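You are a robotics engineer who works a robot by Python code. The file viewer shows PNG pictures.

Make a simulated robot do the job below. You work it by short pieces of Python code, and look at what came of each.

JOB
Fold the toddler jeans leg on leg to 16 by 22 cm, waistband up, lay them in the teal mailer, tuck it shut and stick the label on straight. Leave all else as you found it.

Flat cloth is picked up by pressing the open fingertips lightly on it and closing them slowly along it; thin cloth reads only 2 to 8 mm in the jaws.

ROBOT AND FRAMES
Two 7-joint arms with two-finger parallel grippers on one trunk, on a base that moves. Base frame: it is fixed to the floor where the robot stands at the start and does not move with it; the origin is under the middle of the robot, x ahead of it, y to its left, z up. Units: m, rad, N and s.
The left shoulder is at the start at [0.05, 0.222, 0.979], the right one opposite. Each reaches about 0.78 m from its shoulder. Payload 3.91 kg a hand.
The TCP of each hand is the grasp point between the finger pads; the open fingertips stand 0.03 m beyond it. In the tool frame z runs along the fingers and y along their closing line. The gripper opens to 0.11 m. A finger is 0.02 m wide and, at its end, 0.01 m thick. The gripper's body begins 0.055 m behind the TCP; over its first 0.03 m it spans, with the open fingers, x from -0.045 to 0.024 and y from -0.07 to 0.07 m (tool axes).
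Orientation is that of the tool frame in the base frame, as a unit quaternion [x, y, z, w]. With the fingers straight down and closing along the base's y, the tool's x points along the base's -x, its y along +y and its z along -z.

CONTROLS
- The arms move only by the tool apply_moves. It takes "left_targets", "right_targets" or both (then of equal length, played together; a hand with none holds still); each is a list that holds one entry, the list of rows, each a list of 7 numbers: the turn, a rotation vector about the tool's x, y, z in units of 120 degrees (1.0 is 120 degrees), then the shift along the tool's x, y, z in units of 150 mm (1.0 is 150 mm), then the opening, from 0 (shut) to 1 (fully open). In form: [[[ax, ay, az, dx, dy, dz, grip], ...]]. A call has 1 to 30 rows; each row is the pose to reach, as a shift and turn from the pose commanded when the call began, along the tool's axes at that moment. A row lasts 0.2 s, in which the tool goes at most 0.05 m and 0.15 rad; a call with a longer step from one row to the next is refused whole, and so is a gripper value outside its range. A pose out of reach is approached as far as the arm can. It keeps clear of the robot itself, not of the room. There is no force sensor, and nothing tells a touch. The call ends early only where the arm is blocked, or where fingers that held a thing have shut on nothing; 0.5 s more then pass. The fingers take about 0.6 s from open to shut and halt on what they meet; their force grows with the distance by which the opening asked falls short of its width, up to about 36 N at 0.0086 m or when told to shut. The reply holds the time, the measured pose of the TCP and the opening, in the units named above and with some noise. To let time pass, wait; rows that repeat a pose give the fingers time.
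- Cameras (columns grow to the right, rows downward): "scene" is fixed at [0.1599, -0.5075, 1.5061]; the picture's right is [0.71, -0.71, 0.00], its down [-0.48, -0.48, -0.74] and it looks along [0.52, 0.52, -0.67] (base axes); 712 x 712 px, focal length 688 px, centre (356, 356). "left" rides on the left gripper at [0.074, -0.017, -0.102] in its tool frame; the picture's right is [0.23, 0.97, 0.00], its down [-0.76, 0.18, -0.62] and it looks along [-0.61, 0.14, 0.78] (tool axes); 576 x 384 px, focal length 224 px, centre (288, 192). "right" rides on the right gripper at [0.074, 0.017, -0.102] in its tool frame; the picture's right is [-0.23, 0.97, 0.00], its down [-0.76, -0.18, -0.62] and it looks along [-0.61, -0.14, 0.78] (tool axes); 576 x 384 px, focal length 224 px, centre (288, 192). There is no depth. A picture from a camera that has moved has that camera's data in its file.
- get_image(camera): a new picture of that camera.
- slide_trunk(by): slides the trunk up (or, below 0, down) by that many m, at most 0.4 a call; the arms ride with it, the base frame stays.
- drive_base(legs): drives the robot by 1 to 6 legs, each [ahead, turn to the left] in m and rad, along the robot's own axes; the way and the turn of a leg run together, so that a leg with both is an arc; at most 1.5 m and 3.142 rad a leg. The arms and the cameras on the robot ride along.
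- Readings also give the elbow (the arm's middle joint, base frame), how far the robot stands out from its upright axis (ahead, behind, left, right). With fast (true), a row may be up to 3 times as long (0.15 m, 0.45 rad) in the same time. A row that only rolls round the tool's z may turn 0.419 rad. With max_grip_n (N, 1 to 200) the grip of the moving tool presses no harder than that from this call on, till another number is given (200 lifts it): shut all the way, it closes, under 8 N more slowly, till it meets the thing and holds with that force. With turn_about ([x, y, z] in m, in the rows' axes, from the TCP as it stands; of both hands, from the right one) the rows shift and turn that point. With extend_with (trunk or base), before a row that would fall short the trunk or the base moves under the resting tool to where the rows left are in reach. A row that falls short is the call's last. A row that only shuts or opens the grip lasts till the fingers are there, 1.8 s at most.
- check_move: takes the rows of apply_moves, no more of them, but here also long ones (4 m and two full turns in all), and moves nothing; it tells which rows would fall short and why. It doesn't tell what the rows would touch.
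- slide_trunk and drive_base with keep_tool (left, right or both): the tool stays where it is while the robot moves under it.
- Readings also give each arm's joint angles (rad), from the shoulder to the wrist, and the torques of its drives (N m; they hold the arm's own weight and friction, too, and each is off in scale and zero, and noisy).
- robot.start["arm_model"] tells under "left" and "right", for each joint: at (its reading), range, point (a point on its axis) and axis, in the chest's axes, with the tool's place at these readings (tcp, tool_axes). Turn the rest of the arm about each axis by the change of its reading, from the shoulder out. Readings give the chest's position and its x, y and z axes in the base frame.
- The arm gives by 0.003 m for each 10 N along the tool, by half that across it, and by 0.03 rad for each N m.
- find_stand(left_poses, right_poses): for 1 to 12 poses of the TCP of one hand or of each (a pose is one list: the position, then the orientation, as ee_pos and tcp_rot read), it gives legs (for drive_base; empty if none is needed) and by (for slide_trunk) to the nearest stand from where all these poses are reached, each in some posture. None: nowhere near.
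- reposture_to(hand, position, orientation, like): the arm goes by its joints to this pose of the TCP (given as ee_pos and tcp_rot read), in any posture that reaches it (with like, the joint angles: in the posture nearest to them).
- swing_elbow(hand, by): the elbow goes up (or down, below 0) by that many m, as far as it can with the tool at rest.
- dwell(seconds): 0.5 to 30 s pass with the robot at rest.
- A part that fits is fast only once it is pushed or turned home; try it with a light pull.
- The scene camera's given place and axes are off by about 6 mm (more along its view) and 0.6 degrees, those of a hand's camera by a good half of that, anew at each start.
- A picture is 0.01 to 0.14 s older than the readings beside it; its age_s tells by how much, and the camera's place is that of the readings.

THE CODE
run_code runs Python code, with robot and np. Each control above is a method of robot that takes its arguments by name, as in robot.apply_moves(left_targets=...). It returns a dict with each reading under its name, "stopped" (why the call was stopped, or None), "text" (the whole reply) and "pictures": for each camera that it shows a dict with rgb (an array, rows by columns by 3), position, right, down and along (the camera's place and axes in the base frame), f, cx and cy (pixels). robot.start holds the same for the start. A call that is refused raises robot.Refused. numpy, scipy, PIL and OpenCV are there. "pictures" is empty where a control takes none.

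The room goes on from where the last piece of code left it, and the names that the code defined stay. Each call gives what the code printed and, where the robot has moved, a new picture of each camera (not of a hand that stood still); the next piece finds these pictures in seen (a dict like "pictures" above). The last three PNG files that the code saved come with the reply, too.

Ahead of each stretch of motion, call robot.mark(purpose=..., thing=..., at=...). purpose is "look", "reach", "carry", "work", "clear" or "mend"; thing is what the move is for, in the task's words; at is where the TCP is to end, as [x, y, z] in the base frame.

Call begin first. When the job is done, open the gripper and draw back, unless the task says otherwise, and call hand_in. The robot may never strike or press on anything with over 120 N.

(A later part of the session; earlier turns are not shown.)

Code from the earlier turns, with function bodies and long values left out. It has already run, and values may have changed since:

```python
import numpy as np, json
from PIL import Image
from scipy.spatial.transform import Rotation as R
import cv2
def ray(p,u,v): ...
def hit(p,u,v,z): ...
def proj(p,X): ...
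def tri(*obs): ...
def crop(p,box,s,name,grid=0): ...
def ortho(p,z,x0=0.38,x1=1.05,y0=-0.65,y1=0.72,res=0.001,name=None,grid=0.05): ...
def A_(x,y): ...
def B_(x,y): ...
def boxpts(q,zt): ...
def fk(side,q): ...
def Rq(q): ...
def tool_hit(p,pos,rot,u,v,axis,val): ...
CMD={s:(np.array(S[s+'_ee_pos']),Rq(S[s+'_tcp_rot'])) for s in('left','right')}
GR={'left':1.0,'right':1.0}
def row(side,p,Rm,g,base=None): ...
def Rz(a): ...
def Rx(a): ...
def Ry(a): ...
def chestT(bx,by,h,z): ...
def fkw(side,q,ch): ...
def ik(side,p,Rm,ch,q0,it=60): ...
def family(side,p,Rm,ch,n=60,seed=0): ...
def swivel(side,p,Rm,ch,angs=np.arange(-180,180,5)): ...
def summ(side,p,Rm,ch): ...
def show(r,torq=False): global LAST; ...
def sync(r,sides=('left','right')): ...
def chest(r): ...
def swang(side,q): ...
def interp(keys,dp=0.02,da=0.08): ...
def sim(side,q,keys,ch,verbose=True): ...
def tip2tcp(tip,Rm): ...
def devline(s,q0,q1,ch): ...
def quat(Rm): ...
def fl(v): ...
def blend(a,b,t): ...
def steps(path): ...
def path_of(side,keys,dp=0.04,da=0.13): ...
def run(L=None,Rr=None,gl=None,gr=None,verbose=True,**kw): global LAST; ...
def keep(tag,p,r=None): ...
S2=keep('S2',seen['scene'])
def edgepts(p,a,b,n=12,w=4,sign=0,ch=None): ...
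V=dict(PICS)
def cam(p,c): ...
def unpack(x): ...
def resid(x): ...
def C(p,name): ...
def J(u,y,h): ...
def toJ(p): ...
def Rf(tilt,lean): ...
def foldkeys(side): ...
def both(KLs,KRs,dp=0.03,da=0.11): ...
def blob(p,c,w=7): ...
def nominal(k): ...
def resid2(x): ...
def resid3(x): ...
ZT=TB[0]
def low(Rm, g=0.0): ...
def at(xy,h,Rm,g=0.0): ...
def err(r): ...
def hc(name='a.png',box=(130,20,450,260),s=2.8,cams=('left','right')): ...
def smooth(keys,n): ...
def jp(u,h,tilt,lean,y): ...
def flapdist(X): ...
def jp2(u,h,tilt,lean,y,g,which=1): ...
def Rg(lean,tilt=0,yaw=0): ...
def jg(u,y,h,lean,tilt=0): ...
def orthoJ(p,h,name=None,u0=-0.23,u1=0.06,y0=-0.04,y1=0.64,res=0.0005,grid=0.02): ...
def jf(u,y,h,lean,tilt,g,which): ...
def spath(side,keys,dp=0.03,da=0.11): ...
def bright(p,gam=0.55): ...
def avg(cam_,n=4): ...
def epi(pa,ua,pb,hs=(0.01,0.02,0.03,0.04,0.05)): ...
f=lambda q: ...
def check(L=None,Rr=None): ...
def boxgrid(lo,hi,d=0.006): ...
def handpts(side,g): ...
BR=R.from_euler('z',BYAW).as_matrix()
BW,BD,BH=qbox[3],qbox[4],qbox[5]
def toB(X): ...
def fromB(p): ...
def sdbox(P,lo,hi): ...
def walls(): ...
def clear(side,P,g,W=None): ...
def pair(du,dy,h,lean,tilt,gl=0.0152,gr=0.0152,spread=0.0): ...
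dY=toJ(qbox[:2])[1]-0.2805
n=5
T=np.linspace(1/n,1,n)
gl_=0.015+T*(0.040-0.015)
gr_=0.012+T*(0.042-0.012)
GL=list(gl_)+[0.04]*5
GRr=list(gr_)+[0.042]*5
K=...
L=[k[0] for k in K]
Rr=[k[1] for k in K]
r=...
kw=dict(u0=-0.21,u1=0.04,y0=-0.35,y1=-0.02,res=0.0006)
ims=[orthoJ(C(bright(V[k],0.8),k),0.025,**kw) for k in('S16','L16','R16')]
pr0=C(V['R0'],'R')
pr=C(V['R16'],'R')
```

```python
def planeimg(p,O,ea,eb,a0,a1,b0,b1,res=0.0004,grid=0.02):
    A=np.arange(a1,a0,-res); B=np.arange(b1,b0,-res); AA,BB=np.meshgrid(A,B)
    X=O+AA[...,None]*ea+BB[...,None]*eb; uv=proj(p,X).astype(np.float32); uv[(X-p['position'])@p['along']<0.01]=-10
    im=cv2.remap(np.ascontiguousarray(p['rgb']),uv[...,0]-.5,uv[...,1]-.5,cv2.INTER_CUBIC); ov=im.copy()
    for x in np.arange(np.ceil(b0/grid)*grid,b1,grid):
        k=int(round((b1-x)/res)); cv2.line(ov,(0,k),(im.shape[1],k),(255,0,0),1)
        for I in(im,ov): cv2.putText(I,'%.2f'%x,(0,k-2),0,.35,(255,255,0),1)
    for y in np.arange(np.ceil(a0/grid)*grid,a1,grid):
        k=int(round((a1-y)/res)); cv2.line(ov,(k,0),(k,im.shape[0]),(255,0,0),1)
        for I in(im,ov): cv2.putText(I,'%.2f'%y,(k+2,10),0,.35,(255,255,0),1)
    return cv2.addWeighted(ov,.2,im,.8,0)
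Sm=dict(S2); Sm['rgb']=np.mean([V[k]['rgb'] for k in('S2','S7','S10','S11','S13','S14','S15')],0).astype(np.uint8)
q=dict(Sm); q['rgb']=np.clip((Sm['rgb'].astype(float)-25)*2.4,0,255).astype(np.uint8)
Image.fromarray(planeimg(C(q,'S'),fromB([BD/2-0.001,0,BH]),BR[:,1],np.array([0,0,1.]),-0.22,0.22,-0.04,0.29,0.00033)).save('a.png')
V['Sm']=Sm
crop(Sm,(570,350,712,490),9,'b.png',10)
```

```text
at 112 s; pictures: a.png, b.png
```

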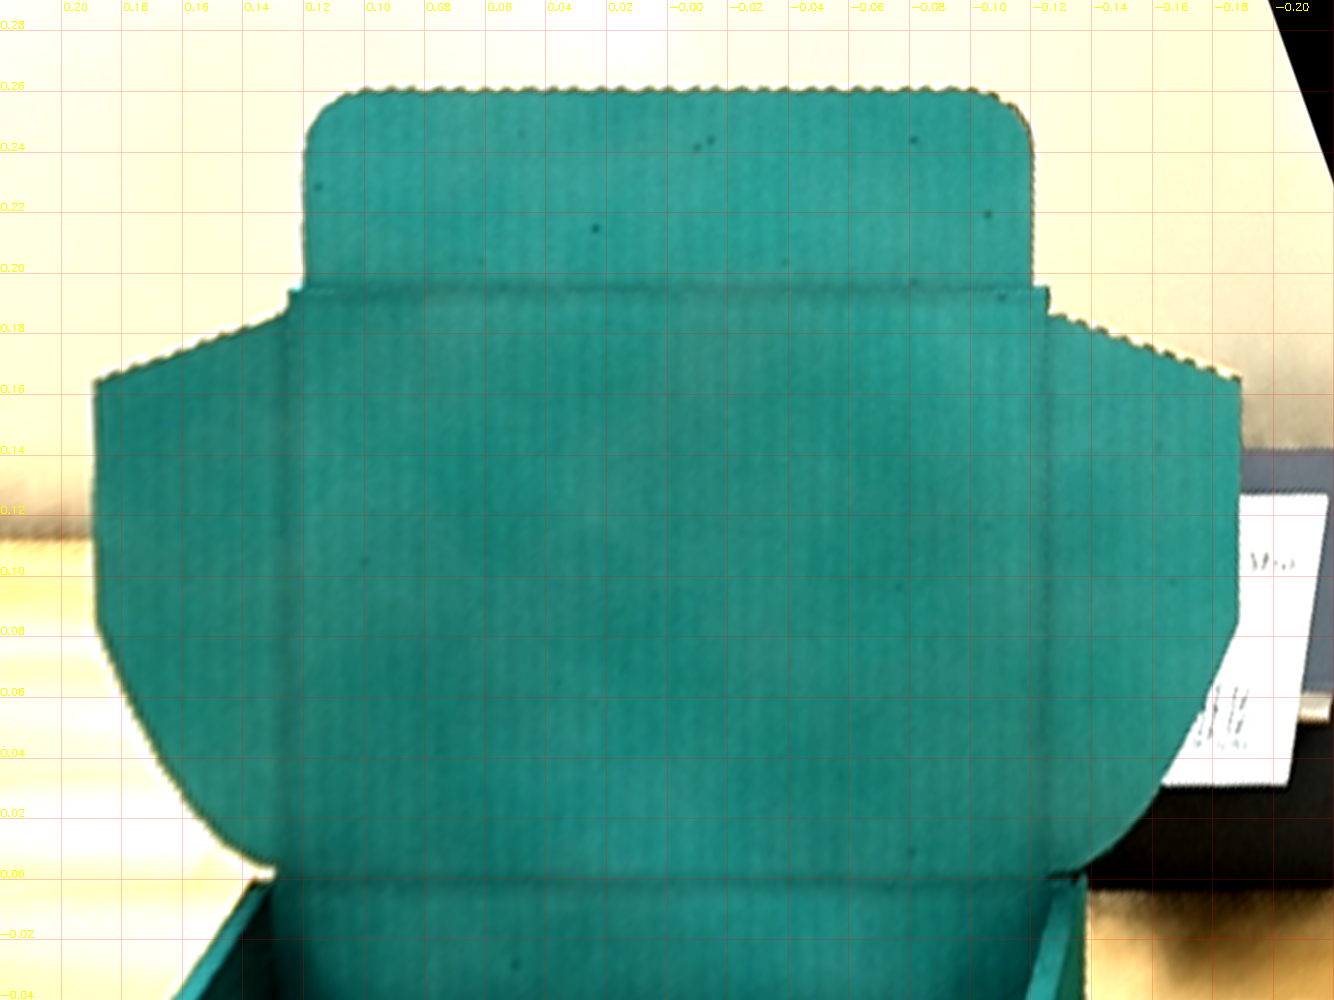

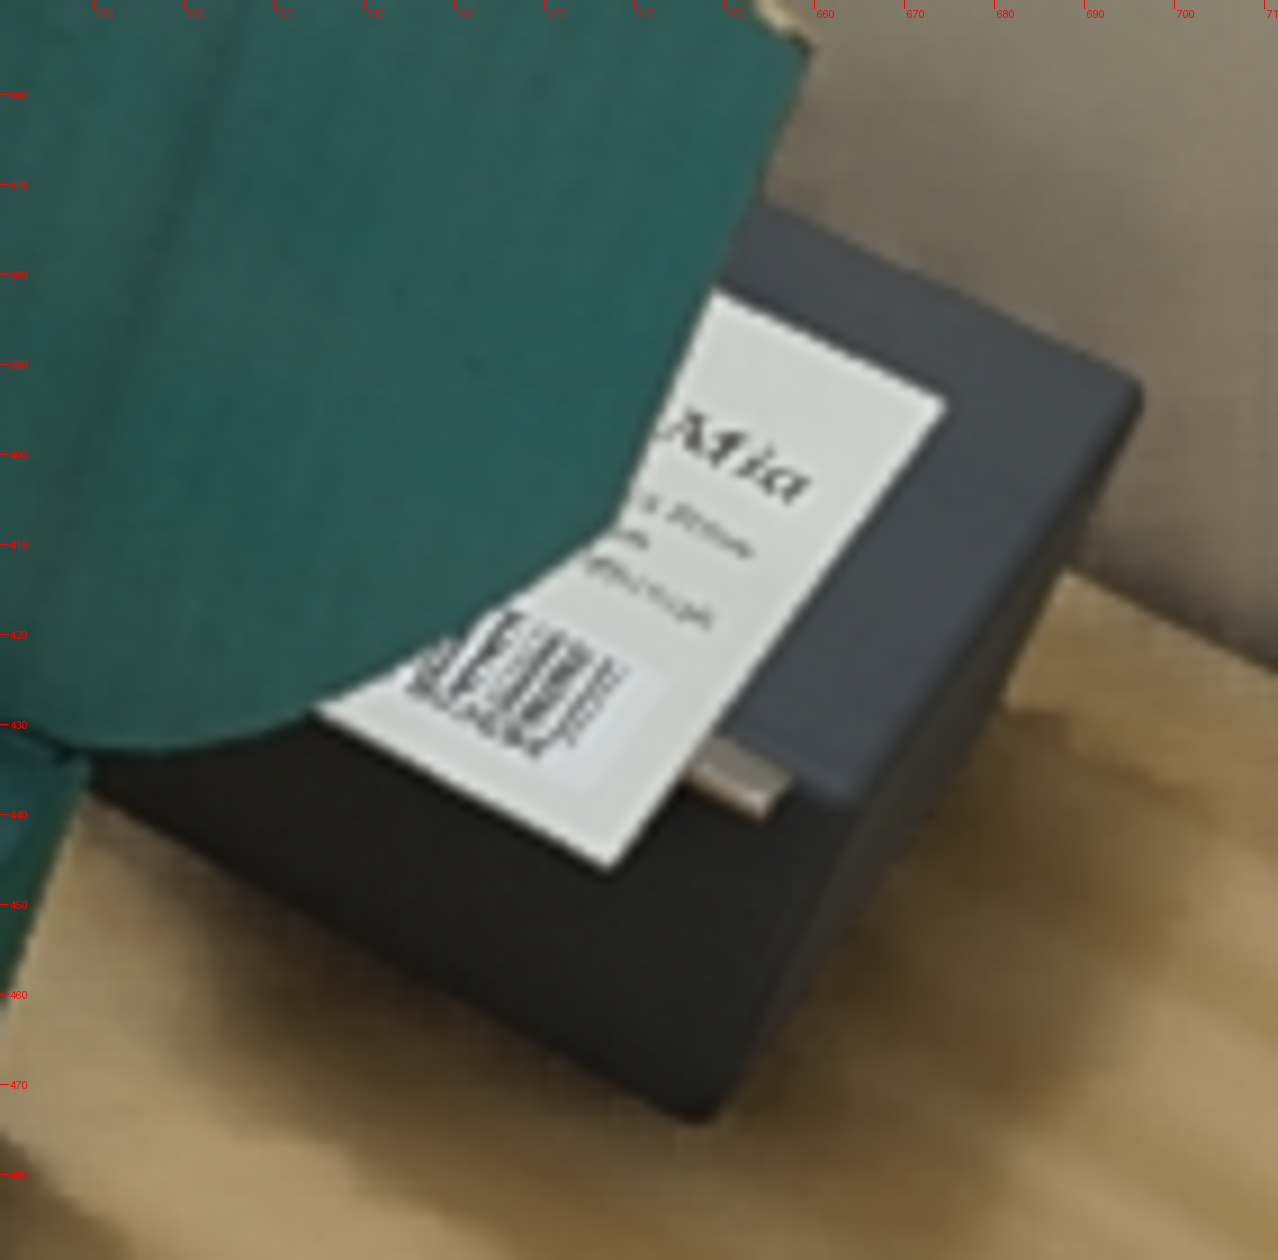

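```python
HX=BD/2-0.0015; YC=0.1255; LL_=0.195; TT=0.065
def lidax(th):
    t=np.radians(th); return np.array([-np.cos(t),0,np.sin(t)]),np.array([-np.sin(t),0,-np.cos(t)])
EY=np.array([0,1.,0]); HG=np.array([HX,0,BH])
def flappose(sg,th,ph,lam,s=0.148,w=0.03,back=0.0,off=0.0,camin=True):
    u,n=lidax(th); p=np.radians(ph); l=np.radians(lam)
    ew=sg*EY*np.cos(p)+n*np.sin(p); en=n*np.cos(p)-sg*EY*np.sin(p)
    z=-(np.cos(l)*u+np.sin(l)*ew); x=(np.cos(l)*ew-np.sin(l)*u)*(-1 if camin else 1); y=np.cross(z,x)
    tip=HG+sg*EY*YC+u*s+ew*w+en*off
    return fromB(tip-z*(0.03+back)),BR@np.c_[x,y,z]
for camin in(True,False):
  for lam in(25,):
    for s_,sg in(('left',1),('right',-1)):
        K=[CMD[s_],flappose(sg,90,0,lam,back=0.05,camin=camin),flappose(sg,90,0,lam,camin=camin)]+[flappose(sg,90,ph,lam,camin=camin) for ph in(30,60,94)]+[flappose(sg,th,94,lam,camin=camin) for th in(75,60,45,32)]
        print(s_,'camin',camin,lam,'turn to grip %.0f'%np.degrees(R.from_matrix(K[0][1].T@K[1][1]).magnitude())); sim(s_,r[s_+'_joint angles'],K,chest(r))
```

```text
left camin True 25 turn to grip 101
    [0.734 0.007 1.094] q [ 1.25 -0.01 -0.78  1.13  1.14 -1.72  2.53] sw 40 elb [0.538 0.262 1.14 ] ely 0.262 0.271 
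    [ 0.736 -0.014  1.049] q [ 1.19 -0.05 -0.82  1.08  1.09 -1.63  2.5 ] sw 42 elb [0.532 0.25  1.121] ely 0.250 0.260 
    [ 0.715 -0.022  1.049] q [ 0.92 -0.21 -0.57  1.38  0.52 -1.8   2.97] sw 19 elb [0.493 0.207 1.06 ] ely 0.207 0.258 
    [ 0.7   -0.038  1.049] q [ 0.68 -0.37 -0.41  1.57  0.05 -1.82  2.96] sw 1 elb [0.44  0.164 1.018] ely 0.164 0.195 ERR 0.066
    [ 0.696 -0.063  1.049] q [ 0.51 -0.37 -0.4   1.75 -0.13 -1.71  2.96] sw -2 elb [0.403 0.164 0.989] ely 0.164 0.164 ERR 0.174
    [ 0.652 -0.065  1.032] q [ 0.11 -0.37 -0.54  2.02 -0.26 -1.36  2.96] sw -2 elb [0.299 0.16  0.949] ely 0.160 0.163 ERR 0.172
    [ 0.614 -0.068  1.004] q [-0.27 -0.37 -0.61  2.09 -0.32 -0.86  2.96] sw -2 elb [0.197 0.158 0.952] ely 0.158 0.160 ERR 0.155
    [ 0.585 -0.069  0.967] q [-0.5  -0.37 -0.6   2.   -0.33 -0.35  2.96] sw 0 elb [0.136 0.157 0.972] ely 0.157 0.158 ERR 0.134
    [ 0.568 -0.07   0.93 ] q [-0.55 -0.37 -0.55  1.7  -0.02  0.28  2.68] sw 5 elb [0.125 0.158 0.977] ely 0.158 0.158 ERR 0.114
right camin True 25 turn to grip 100
    [ 0.757 -0.371  1.094] q [ 1.47  0.64 -0.62  0.41  1.12 -1.97  1.27] sw 41 elb [ 0.504 -0.335  1.213] ely -0.454 -0.335 
    [ 0.756 -0.35   1.049] q [ 1.27  0.68 -0.56  0.64  1.19 -1.92  1.38] sw 41 elb [ 0.491 -0.345  1.166] ely -0.345 -0.338 
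    [ 0.735 -0.346  1.049] q [ 0.93  0.85 -0.35  1.19  1.28 -1.79  2.1 ] sw 44 elb [ 0.432 -0.385  1.115] ely -0.385 -0.349 
    [ 0.718 -0.331  1.049] q [ 0.71  0.91 -0.24  1.55  1.18 -1.67  2.77] sw 48 elb [ 0.394 -0.4    1.092] ely -0.400 -0.387 
    [ 0.711 -0.307  1.049] q [ 0.62  0.28  0.25  1.8   0.24 -1.98  2.95] sw 4 elb [ 0.437 -0.254  0.999] ely -0.400 -0.254 ERR 0.014
    [ 0.667 -0.31   1.032] q [ 0.36  0.2   0.42  2.1   0.33 -1.85  2.91] sw -2 elb [ 0.377 -0.235  0.956] ely -0.252 -0.235 ERR 0.010
    [ 0.629 -0.312  1.004] q [ 0.07  0.04  0.61  2.27  0.5  -1.5   2.75] sw -15 elb [ 0.293 -0.192  0.925] ely -0.231 -0.192 
    [ 0.6   -0.314  0.967] q [-0.18 -0.13  0.72  2.24  0.83 -1.08  2.43] sw -29 elb [ 0.219 -0.144  0.925] ely -0.184 -0.144 
    [ 0.583 -0.315  0.93 ] q [-0.3  -0.2   0.74  2.06  1.33 -0.81  1.94] sw -36 elb [ 0.183 -0.125  0.934] ely -0.139 -0.125 
left camin False 25 turn to grip 84
    [0.734 0.007 1.094] q [ 1.49  0.14 -1.26  1.13  1.6  -1.44 -0.56] sw 71 elb [0.548 0.302 1.202] ely 0.273 0.322 
    [ 0.736 -0.014  1.049] q [ 1.42  0.09 -1.3   1.08  1.55 -1.36 -0.58] sw 73 elb [0.547 0.285 1.181] ely 0.285 0.300 
    [ 0.715 -0.022  1.049] q [ 1.43  0.15 -1.38  1.38  1.31 -1.29  0.21] sw 77 elb [0.546 0.303 1.183] ely 0.288 0.303 
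    [ 0.7   -0.038  1.049] q [ 1.46  0.05 -1.43  1.43  1.1  -1.41  0.9 ] sw 80 elb [0.548 0.274 1.19 ] ely 0.274 0.302 
    [ 0.696 -0.063  1.049] q [ 1.48 -0.18 -1.45  1.21  1.01 -1.63  1.47] sw 81 elb [0.54  0.204 1.197] ely 0.204 0.270 
    [ 0.652 -0.065  1.032] q [ 1.46 -0.16 -1.61  1.52  0.78 -1.69  1.78] sw 94 elb [0.541 0.21  1.187] ely 0.207 0.211 
    [ 0.614 -0.068  1.004] q [ 1.42 -0.24 -1.81  1.65  0.53 -1.8   2.03] sw 116 elb [0.533 0.19  1.172] ely 0.190 0.209 
    [ 0.585 -0.069  0.967] q [ 1.33 -0.36 -2.06  1.6   0.32 -1.93  2.22] sw 143 elb [0.515 0.157 1.145] ely 0.157 0.186 
    [ 0.568 -0.07   0.93 ] q [ 1.07 -0.38 -2.18  1.42 -0.07 -1.97  2.18] sw 147 elb [0.485 0.153 1.081] ely 0.152 0.153 ERR 0.012
right camin False 25 turn to grip 87
    [ 0.757 -0.371  1.094] q [ 1.49  0.66 -0.76  0.41  1.26 -1.95 -1.86] sw 49 elb [ 0.501 -0.339  1.216] ely -0.455 -0.339 
    [ 0.756 -0.35   1.049] q [ 1.3   0.71 -0.7   0.64  1.32 -1.88 -1.74] sw 49 elb [ 0.488 -0.351  1.173] ely -0.351 -0.342 
    [ 0.735 -0.346  1.049] q [ 0.99  0.93 -0.54  1.19  1.42 -1.7  -1.02] sw 54 elb [ 0.424 -0.399  1.133] ely -0.399 -0.356 
    [ 0.718 -0.331  1.049] q [ 0.8   1.05 -0.47  1.55  1.33 -1.53 -0.32] sw 60 elb [ 0.383 -0.421  1.124] ely -0.421 -0.401 
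    [ 0.711 -0.307  1.049] q [ 0.77  1.02 -0.51  1.78  1.04 -1.58  0.46] sw 61 elb [ 0.385 -0.416  1.115] ely -0.423 -0.416 
    [ 0.667 -0.31   1.032] q [ 0.28  1.35 -0.31  2.1   0.96 -1.08  0.7 ] sw 77 elb [ 0.297 -0.458  1.158] ely -0.458 -0.423 
    [ 0.629 -0.312  1.004] q [ 0.09  1.73 -0.63  2.27  0.12 -0.59  1.63] sw 99 elb [ 0.272 -0.464  1.257] ely -0.466 -0.462 
    [ 0.6   -0.314  0.967] q [ 0.14  1.65 -1.01  2.24 -0.8  -0.78  2.29] sw 93 elb [ 0.269 -0.467  1.228] ely -0.467 -0.465 
    [ 0.583 -0.315  0.93 ] q [ 0.05  1.47 -1.12  2.06 -1.25 -1.03  2.52] sw 87 elb [ 0.27  -0.463  1.172] ely -0.467 -0.463
at 112 s; pictures: none, as the robot has not moved
```

```python
LAM=18; FW=0.036
def fp(sg,th,ph,**k): 
    k.setdefault('w',FW); return flappose(sg,th,ph,k.pop('lam',LAM),camin=False,**k)
def flatlid():
    W=walls(); W['lid']=([BD/2-0.003,-0.1255,BH],[BD/2,0.1255,BH+0.195]); W['tuck']=([BD/2-0.003,-0.12,BH+0.19],[BD/2,0.12,BH+0.26])
    for sg in(1,-1):
        for i,(w0,w1) in enumerate(((0,0.02),(0.02,0.04),(0.04,0.0635))):
            a,b=sorted((sg*(YC+w0),sg*(YC+w1))); W['flap%d%d'%(sg,i)]=([BD/2-0.003,a,BH],[BD/2,b,BH+0.186-w0*0.35])
    return W
def rot_about(pose,Rw): return (pose[0],Rw@pose[1])
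def appr(sg):
    p,Rm=fp(sg,90,0,back=0.046)
    mid=(p+BR@[-0.075,-sg*0.015,-0.01],BR@Ry(-14)@BR.T@Rm@Rz(0))
    mid=(mid[0],blend((p,CMD['left' if sg>0 else 'right'][1]),mid,0.8)[1])
    return [mid,(p,Rm)]
L=spath('left',appr(1),da=0.12); Rr=spath('right',appr(-1),da=0.12); print(len(L),len(Rr))
clear('left',L,0.04,flatlid()); clear('right',Rr,0.04,flatlid())
rest=lambda sg:[fp(sg,90,0)]+[fp(sg,90,ph) for ph in(25,50,75,97)]+[fp(sg,th,97) for th in(75,60,45,33)]
for s_,sg,P in(('left',1,L),('right',-1,Rr)):
    print(s_); sim(s_,r[s_+'_joint angles'],[CMD[s_],P[len(P)//2],P[-1]]+rest(sg),chest(r))
check(appr(1)+rest(1),appr(-1)+rest(-1))
```

```text
14 14
left {'lid': (0.0378, 'f+', 12), 'flap10': (0.0202, 'f+', 12), 'flap11': (0.0147, 'f+', 12), 'flap12': (0.0167, 'f+', 12)}
right {'lid': (0.0379, 'f-', 12), 'flap-10': (0.0202, 'f-', 12), 'flap-11': (0.0149, 'f-', 12), 'flap-12': (0.0168, 'f-', 12)}
left
    [ 0.64  -0.034  1.063] q [ 1.46  0.17 -1.41  1.73  1.15 -1.39  0.56] sw 79 elb [0.546 0.309 1.19 ] ely 0.271 0.309 
    [0.735 0.002 1.094] q [ 1.54  0.06 -1.3   1.04  1.57 -1.52 -0.55] sw 73 elb [0.55  0.278 1.217] ely 0.278 0.313 
    [ 0.736 -0.012  1.05 ] q [ 1.47  0.03 -1.34  1.01  1.53 -1.44 -0.56] sw 75 elb [0.549 0.267 1.195] ely 0.267 0.276 
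    [ 0.717 -0.017  1.05 ] q [ 1.47  0.08 -1.39  1.24  1.4  -1.39  0.06] sw 78 elb [0.549 0.284 1.195] ely 0.269 0.284 
    [ 0.702 -0.03   1.05 ] q [ 1.49  0.04 -1.43  1.33  1.28 -1.43  0.63] sw 80 elb [0.549 0.272 1.2  ] ely 0.272 0.284 
    [ 0.694 -0.048  1.05 ] q [ 1.51 -0.07 -1.45  1.27  1.19 -1.53  1.11] sw 81 elb [0.547 0.237 1.204] ely 0.237 0.269 
    [ 0.694 -0.065  1.05 ] q [ 1.52 -0.22 -1.46  1.09  1.16 -1.62  1.46] sw 81 elb [0.538 0.195 1.208] ely 0.195 0.233 
    [ 0.65  -0.068  1.032] q [ 1.5  -0.17 -1.6   1.45  0.94 -1.65  1.79] sw 93 elb [0.541 0.207 1.2  ] ely 0.199 0.207 
    [ 0.612 -0.07   1.004] q [ 1.47 -0.24 -1.79  1.62  0.7  -1.74  2.07] sw 113 elb [0.535 0.19  1.188] ely 0.190 0.206 
    [ 0.582 -0.072  0.966] q [ 1.39 -0.36 -2.03  1.62  0.48 -1.86  2.29] sw 141 elb [0.519 0.156 1.163] ely 0.156 0.186 
    [ 0.566 -0.073  0.932] q [ 1.12 -0.38 -2.12  1.49  0.08 -1.99  2.24] sw 145 elb [0.492 0.152 1.094] ely 0.151 0.156 
right
    [ 0.658 -0.345  1.065] q [ 0.59  1.28 -0.34  1.73  1.55 -1.48 -0.79] sw 71 elb [ 0.326 -0.451  1.154] ely -0.458 -0.451 
    [ 0.757 -0.367  1.094] q [ 1.42  0.71 -0.74  0.64  1.21 -1.95 -1.74] sw 51 elb [ 0.493 -0.35   1.199] ely -0.447 -0.350 
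    [ 0.756 -0.353  1.05 ] q [ 1.28  0.73 -0.71  0.76  1.24 -1.88 -1.69] sw 51 elb [ 0.484 -0.355  1.168] ely -0.355 -0.351 
    [ 0.737 -0.35   1.05 ] q [ 1.08  0.87 -0.59  1.13  1.3  -1.8  -1.11] sw 53 elb [ 0.442 -0.388  1.14 ] ely -0.388 -0.359 
    [ 0.721 -0.339  1.05 ] q [ 0.92  0.97 -0.51  1.41  1.28 -1.71 -0.54] sw 56 elb [ 0.41  -0.407  1.127] ely -0.407 -0.390 
    [ 0.711 -0.322  1.05 ] q [ 0.84  0.99 -0.49  1.61  1.17 -1.68  0.01] sw 58 elb [ 0.398 -0.411  1.119] ely -0.411 -0.407 
    [ 0.708 -0.305  1.05 ] q [ 0.84  0.94 -0.51  1.71  1.03 -1.75  0.47] sw 57 elb [ 0.407 -0.402  1.111] ely -0.410 -0.402 
    [ 0.664 -0.308  1.032] q [ 0.38  1.22 -0.29  2.06  1.01 -1.33  0.65] sw 69 elb [ 0.316 -0.446  1.127] ely -0.446 -0.408 
    [ 0.626 -0.31   1.004] q [-0.49  1.24  0.29  2.27  0.68 -0.92  0.82] sw 69 elb [ 0.234 -0.453  1.131] ely -0.465 -0.451 
    [ 0.597 -0.312  0.966] q [-0.69  0.85  0.33  2.28  0.31 -0.58  0.72] sw 43 elb [ 0.152 -0.399  1.061] ely -0.447 -0.399 
    [ 0.581 -0.313  0.932] q [-0.71  0.59  0.28  2.15  0.11 -0.2   0.64] sw 25 elb [ 0.113 -0.341  1.023] ely -0.389 -0.341 
check: every row is in reach
at 112 s; pictures: scene
```

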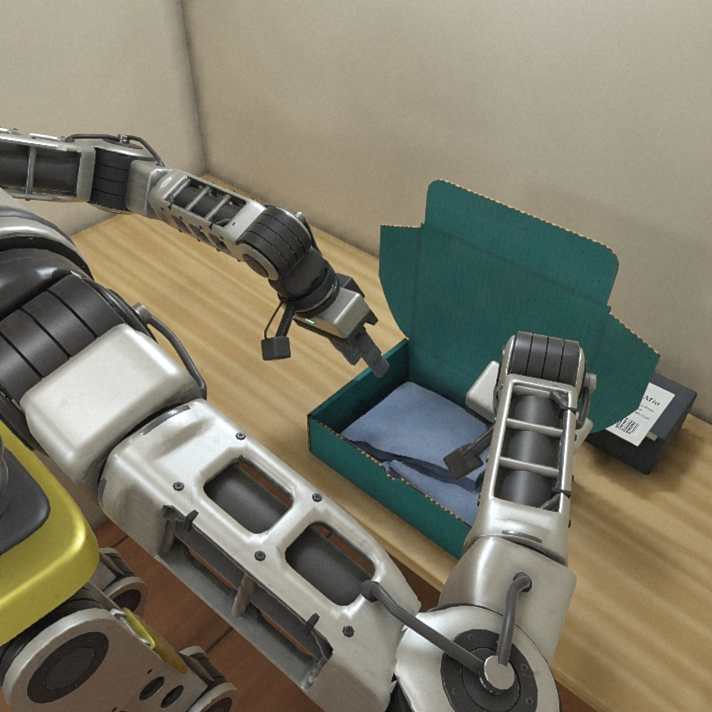

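```python
S=C(avg('scene',4),'S'); Lp=C(avg('left',3),'L'); Rp=C(avg('right',3),'R')
crop(S,(300,250,712,660),2.4,'s.png',20)
Image.fromarray(np.vstack([Lp['rgb'],Rp['rgb']])).resize((864,1152)).save('h.png')
Image.fromarray(S['rgb']).save('full.png')
```

```text
at 112 s; pictures: s.png, h.png, full.png
```

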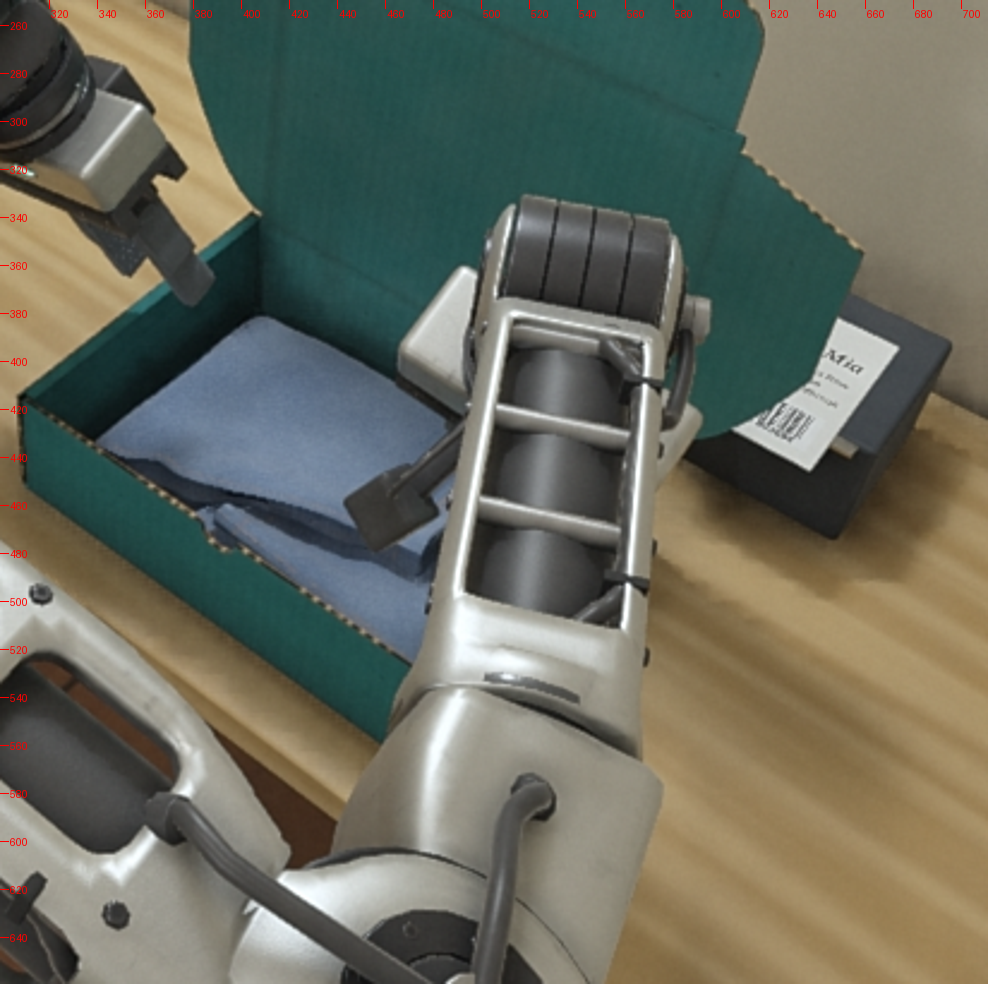

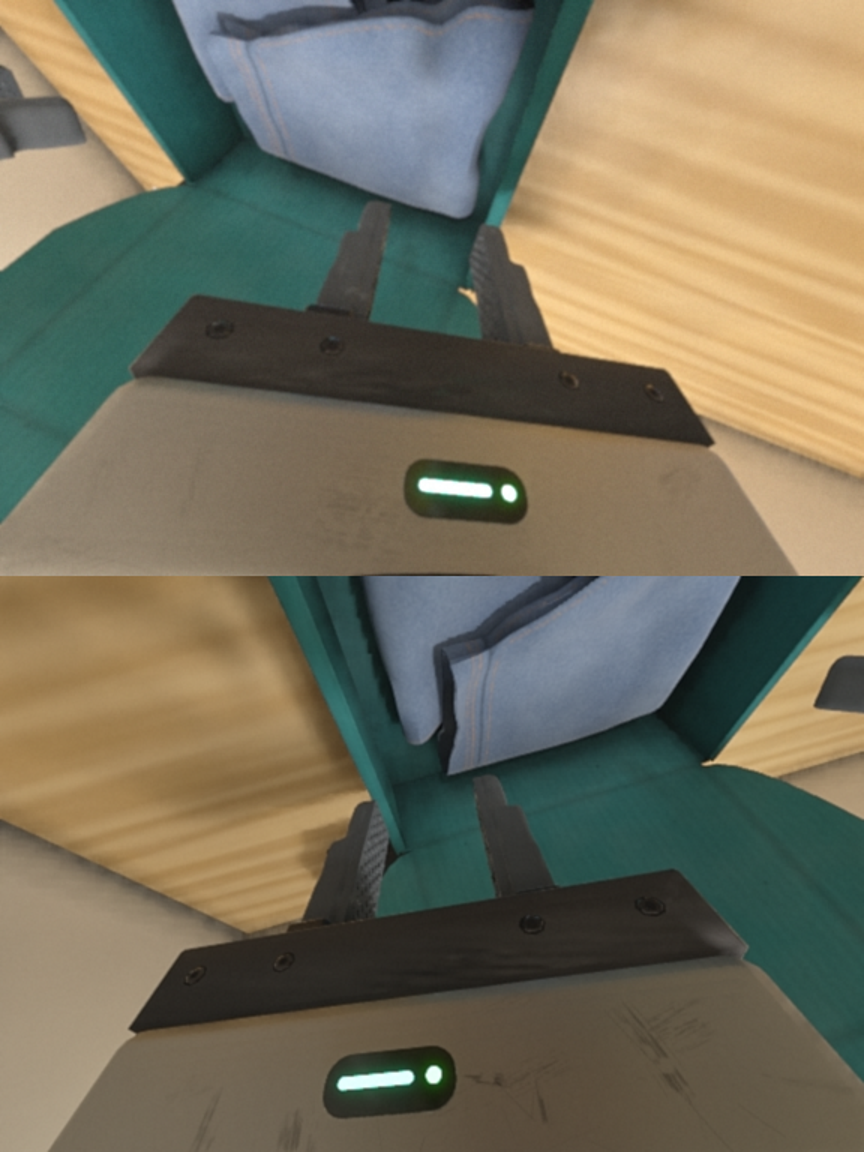

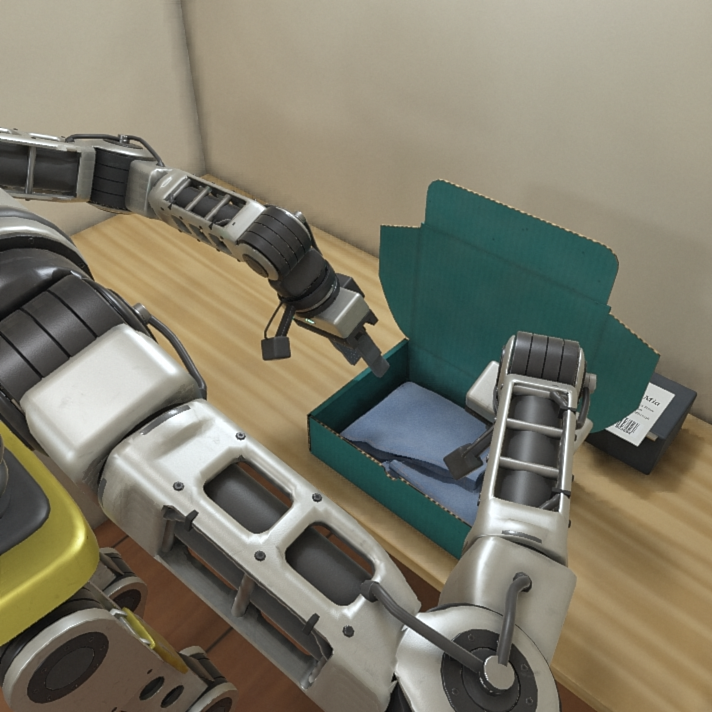

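```python
robot.mark(purpose="reach",thing="side flaps of the teal mailer's lid",at=[float(x) for x in fp(-1,90,0)[0]])
r=run(L,Rr,0.04/0.11,0.04/0.11); err(r)
S=C(avg('scene',3),'S'); Lp=C(avg('left',3),'L'); Rp=C(avg('right',3),'R')
V['Sa'],V['La'],V['Ra']=S,Lp,Rp
```

```text
t 115.2 stopped None base [0.2057, 0.0556, 0.01] chest [0.2037, 0.0527, 1.2193] out [0.61, 0.29, 0.29, 0.55]
  left [0.7343, 0.0025, 1.0938] [0.677, 0.719, -0.108, 0.112] gap 0.0404 elb [0.55, 0.277, 1.215] q [1.538, 0.061, -1.292, 1.037, 1.567, -1.527, -0.553] 
  right [0.7578, -0.3651, 1.0952] [0.721, -0.676, -0.113, -0.105] gap 0.0393 elb [0.494, -0.348, 1.199] q [1.421, 0.698, -0.724, 0.637, 1.192, -1.958, -1.742] 
  err left [-0.3  0.2  0.1] mm [ 0.001  0.004 -0.001] [14.62, 0.58, 5.25, 0.62, -0.05, 0.3, 0.06] gap 0.0404
  err right [0.6 1.9 1.5] mm [-0.005  0.001  0.004] [13.66, 2.21, 2.54, 3.43, 0.17, 0.04, 0.13] gap 0.0393
at 115 s; pictures: scene, right, left
```

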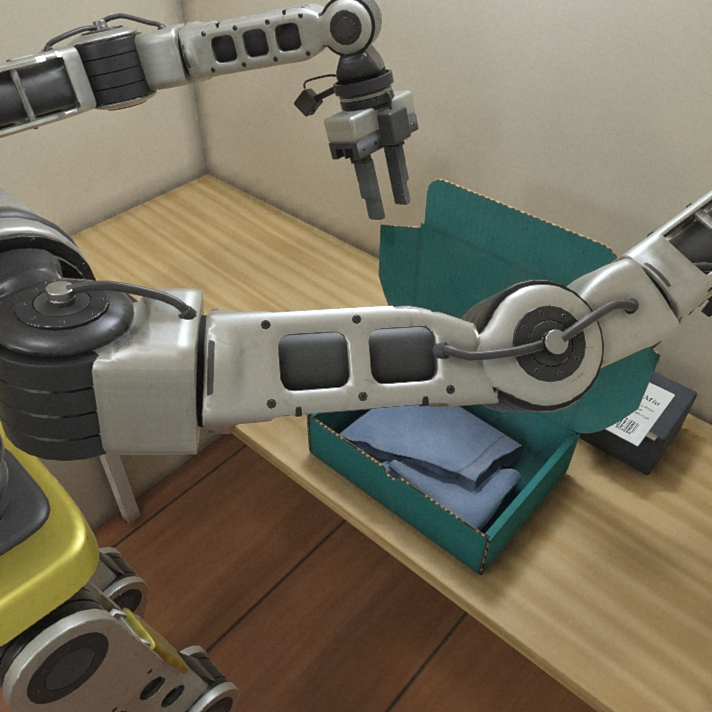

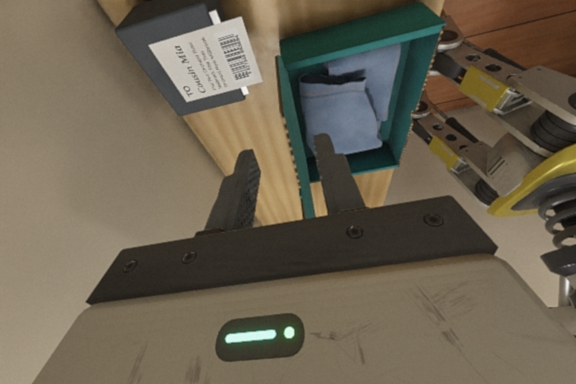

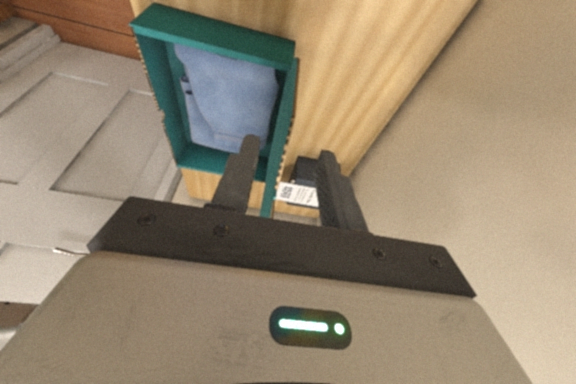

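```python
from PIL import ImageDraw
def lidlines(th,phl=0,phr=0,psi=0):
    u,n=lidax(th); Ls=[]
    P=lambda s,y: HG+u*s+EY*y
    Ls.append([P(0,YC),P(LL_,YC),P(LL_,-YC),P(0,-YC),P(0,YC)])
    for sg,ph in((1,phl),(-1,phr)):
        p=np.radians(ph); ew=sg*EY*np.cos(p)+n*np.sin(p)
        o=[(0.003+0.08*(w/0.0635)**2,w) for w in np.linspace(0,0.0635,7)]+[(0.164,0.0635),(0.186,0)]
        Ls.append([P(s,sg*YC)+ew*w for s,w in o])
    p=np.radians(psi); et=u*np.cos(p)+n*np.sin(p)
    Ls.append([P(LL_,0.12),P(LL_,0.12)+et*TT,P(LL_,-0.12)+et*TT,P(LL_,-0.12)])
    return [fromB(np.array(l)) for l in Ls]
def boxlines():
    a,b=BD/2,BW/2
    return [fromB([[-a,-b,z],[a,-b,z],[a,b,z],[-a,b,z],[-a,-b,z]]) for z in(0,BH)]
def overlay(p,lines,box,s,col=(255,0,0)):
    im=Image.fromarray(p['rgb']).crop(box); im=im.resize((int(im.width*s),int(im.height*s)),Image.BICUBIC); d=ImageDraw.Draw(im)
    for l in lines:
        l=np.asarray(l)
        for a,b in zip(l,l[1:]):
            X=a+np.linspace(0,1,25)[:,None]*(b-a); ok=(X-p['position'])@p['along']>0.02
            for q in (proj(p,X[ok])-box[:2])*s: d.ellipse([q[0]-1,q[1]-1,q[0]+1,q[1]+1],fill=col)
    return im
a=overlay(Lp,lidlines(90)+boxlines(),(120,0,380,240),3.5); b=overlay(Rp,lidlines(90)+boxlines(),(200,0,460,240),3.5)
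Image.fromarray(np.hstack([np.array(a),np.array(b)])).save('ov.png')
crop(Rp,(100,0,300,130),6,'lab.png',10)
```

```text
at 115 s; pictures: ov.png, lab.png
```

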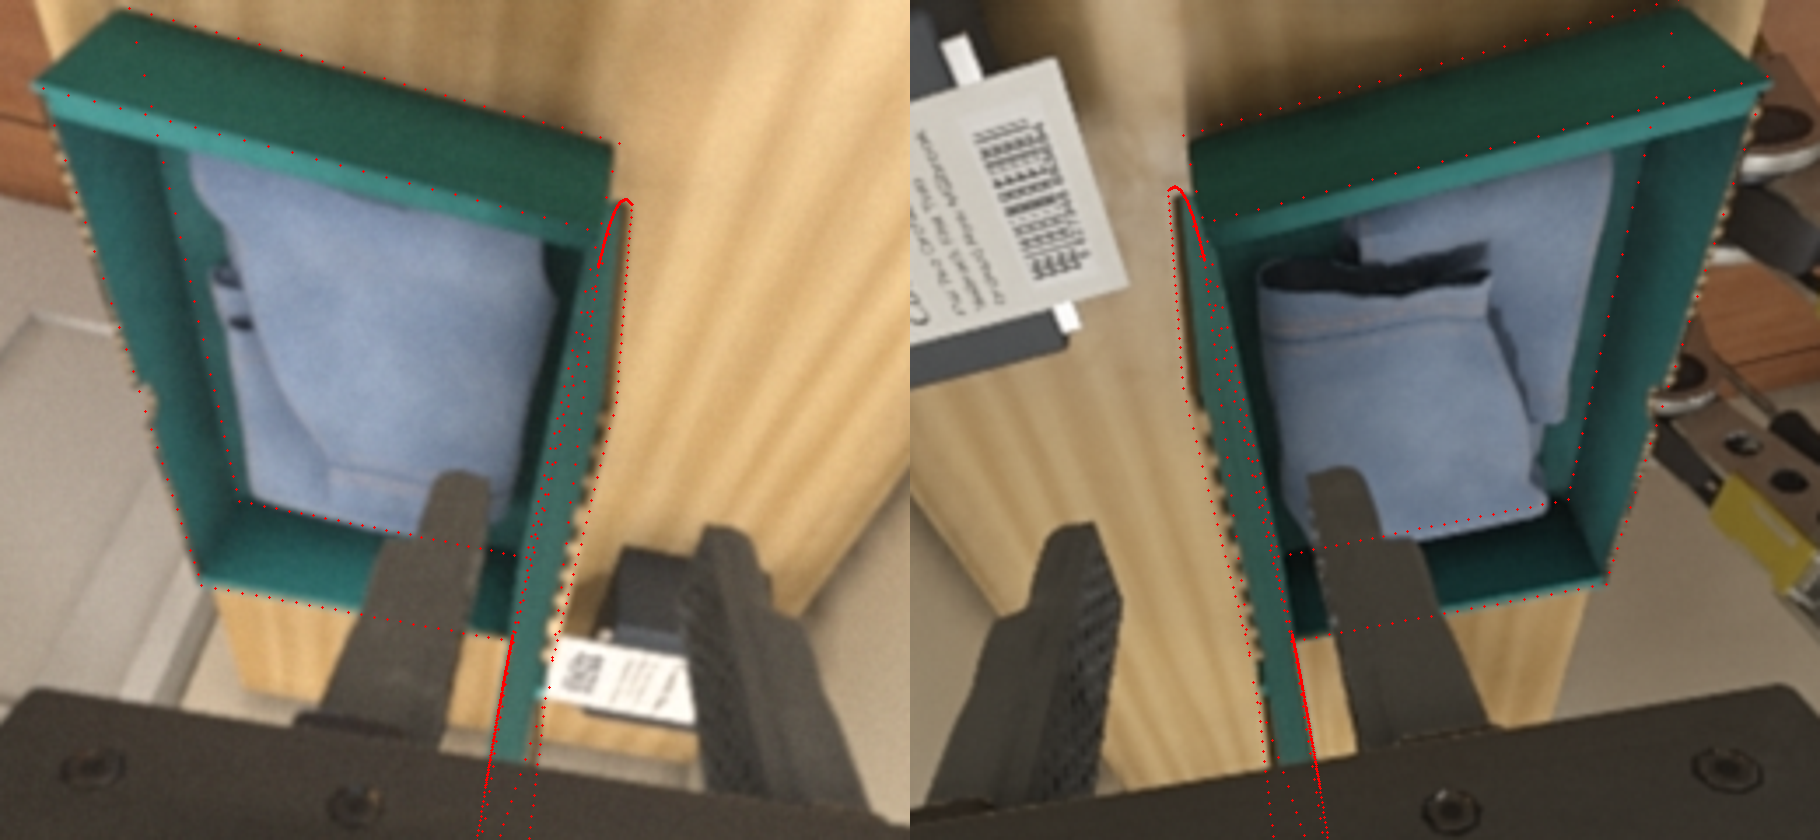

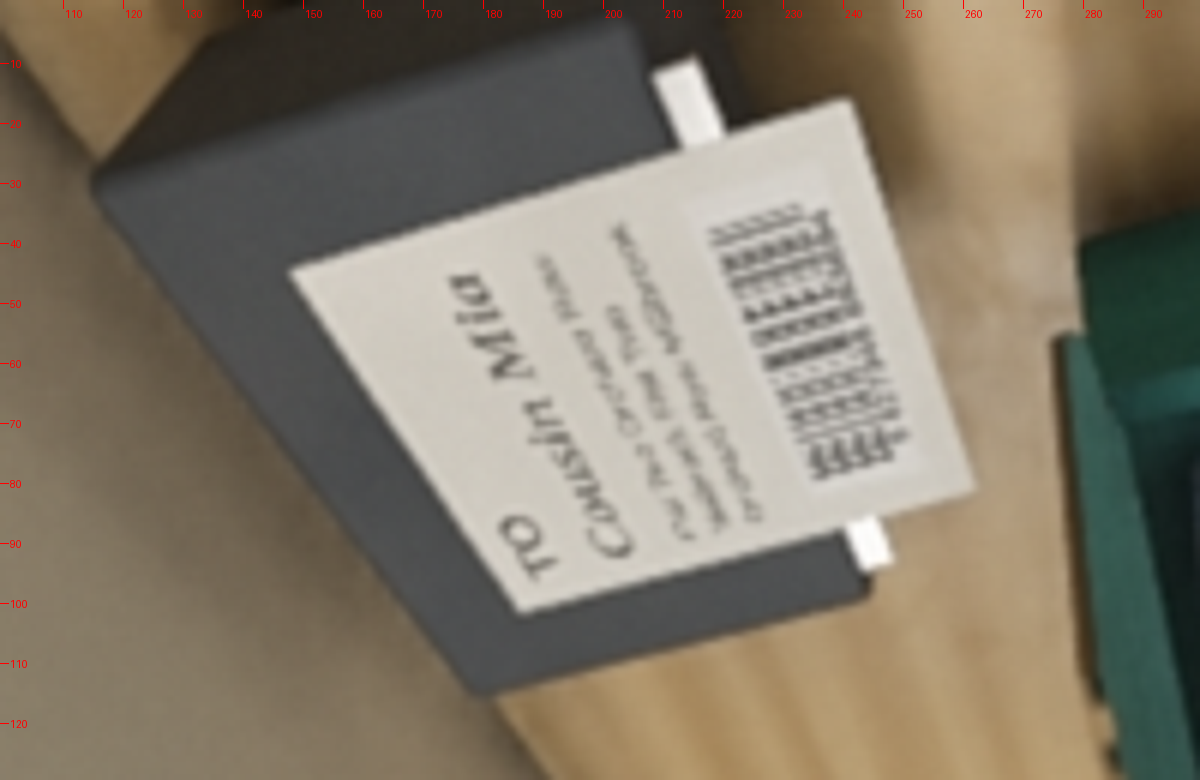

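```python
Ld=[fp(1,90,0,back=b) for b in(0.032,0.016,0.004,0,0,0)]; Rd=[fp(-1,90,0,back=b) for b in(0.032,0.016,0.004,0,0,0)]
G=np.array([0.036,0.03,0.022,0.012,0.001,0.001])/0.11
r=run(Ld,Rd,list(G),list(G)); err(r)
```

```text
t 116.8 stopped None base [0.2057, 0.0556, 0.01] chest [0.2038, 0.0527, 1.2196] out [0.61, 0.29, 0.29, 0.54]
  left [0.7349, -0.0112, 1.0497] [0.677, 0.719, -0.107, 0.111] gap 0.0022 elb [0.549, 0.267, 1.196] q [1.478, 0.028, -1.349, 1.007, 1.543, -1.442, -0.564] 
  right [0.757, -0.3516, 1.0509] [0.721, -0.676, -0.113, -0.103] gap 0.0021 elb [0.486, -0.352, 1.168] q [1.281, 0.716, -0.695, 0.752, 1.22, -1.892, -1.689] 
  err left [-0.6  0.7 -0.3] mm [ 0.004  0.004 -0.001] [14.19, -0.16, 5.42, 1.04, 0.11, 0.25, 0.05] gap 0.0022
  err right [0.7 1.2 0.9] mm [-0.007  0.004  0.004] [13.81, 2.73, 2.89, 3.81, 0.35, 0.09, 0.15] gap 0.0021
at 117 s; pictures: scene, right, left
```

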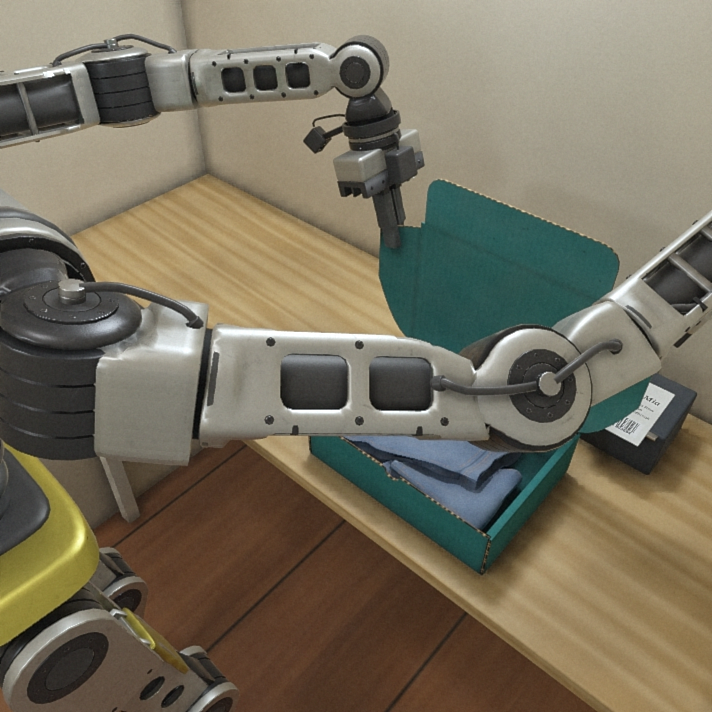

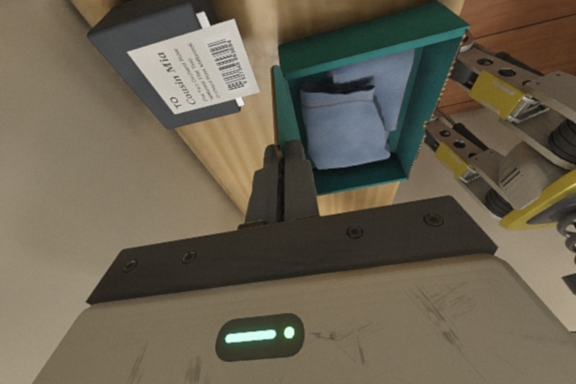

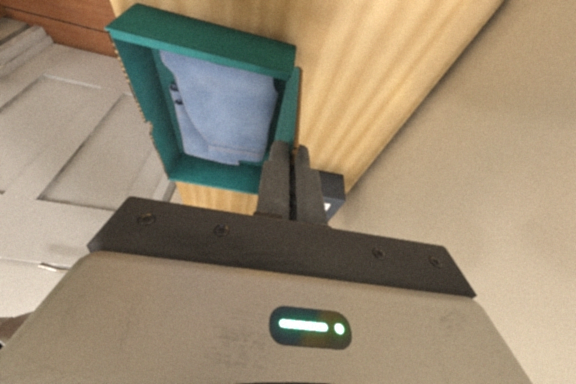

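```python
V['Rb']=C(avg('right',4),'R'); V['Sb']=C(avg('scene',4),'S')
phs=97*np.array([0.04,0.10,0.17,0.245,0.32,0.395,0.47,0.545,0.62,0.695,0.77,0.845,0.91,0.965,1.0])
Lf=[fp(1,90,p) for p in phs]; Rf=[fp(-1,90,p) for p in phs]
print(steps([CMD['left']]+Lf)); ok=check(Lf,Rf)
if ok:
    robot.mark(purpose="work",thing="side flaps of the teal mailer's lid",at=[float(x) for x in Rf[-1][0]])
    r=run(Lf,Rf); err(r)
```

```text
(np.float64(0.005744258466214792), 0.12697270308258765)
check: every row is in reach
t 120.2 stopped None base [0.2057, 0.0556, 0.01] chest [0.2038, 0.0526, 1.2183] out [0.53, 0.29, 0.29, 0.53]
  left [0.6933, -0.0651, 1.0494] [-0.089, 0.983, 0.014, 0.158] gap 0.0022 elb [0.539, 0.196, 1.208] q [1.529, -0.215, -1.468, 1.101, 1.166, -1.62, 1.461] 
  right [0.7084, -0.3038, 1.0506] [0.027, 0.987, -0.004, 0.157] gap 0.0022 elb [0.408, -0.401, 1.108] q [0.843, 0.932, -0.497, 1.707, 1.023, -1.761, 0.468] 
  err left [-0.5  0.2 -0.6] mm [ 0.    -0.005 -0.003] [12.37, 0.09, 5.44, -0.62, -0.58, -0.16, 0.1] gap 0.0022
  err right [0.  1.1 0.6] mm [ 0.001 -0.001  0.007] [10.55, 5.26, 5.19, 2.54, -0.3, 0.31, 0.23] gap 0.0022
at 120 s; pictures: scene, right, left
```

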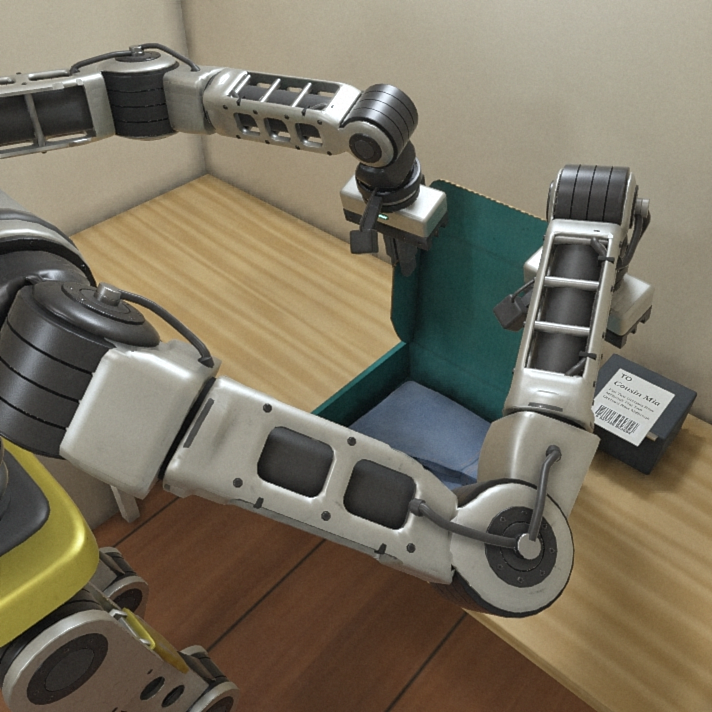

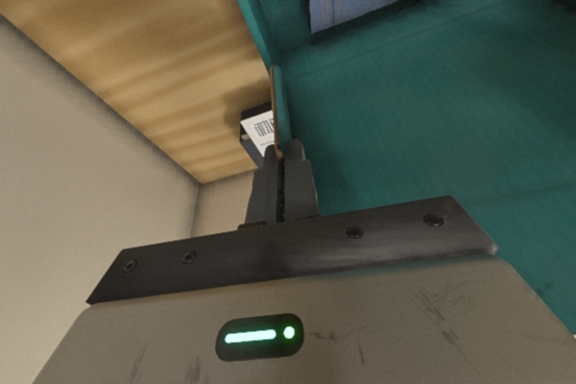

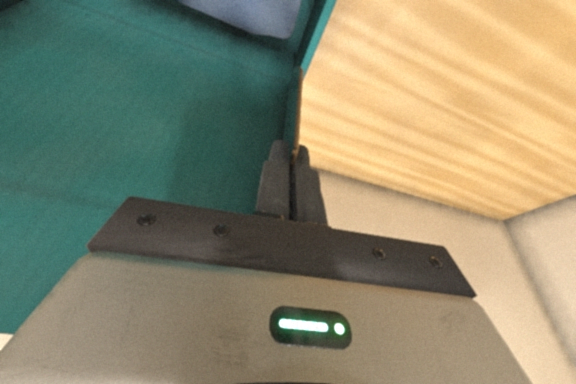

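```python
S=C(avg('scene',4),'S'); Lp=C(avg('left',4),'L'); Rp=C(avg('right',4),'R'); V['Sc'],V['Lc'],V['Rc']=S,Lp,Rp
inner=[fromB([[-BD/2,y,BH],[BD/2,y,BH]]) for y in(0.1277,-0.1277)]
a=overlay(Lp,lidlines(90,97,97)+boxlines()+inner,(240,0,380,170),5); b=overlay(Rp,lidlines(90,97,97)+boxlines()+inner,(200,0,340,170),5)
Image.fromarray(np.hstack([np.array(a),np.array(b)])).save('ov.png')
a=overlay(Lp,[],(240,0,380,170),5); b=overlay(Rp,[],(200,0,340,170),5)
Image.fromarray(np.hstack([np.array(a),np.array(b)])).save('ov0.png')
overlay(S,lidlines(90,97,97)+boxlines(),(300,170,712,490),3).save('s.png')
```

```text
at 120 s; pictures: ov.png, ov0.png, s.png
```

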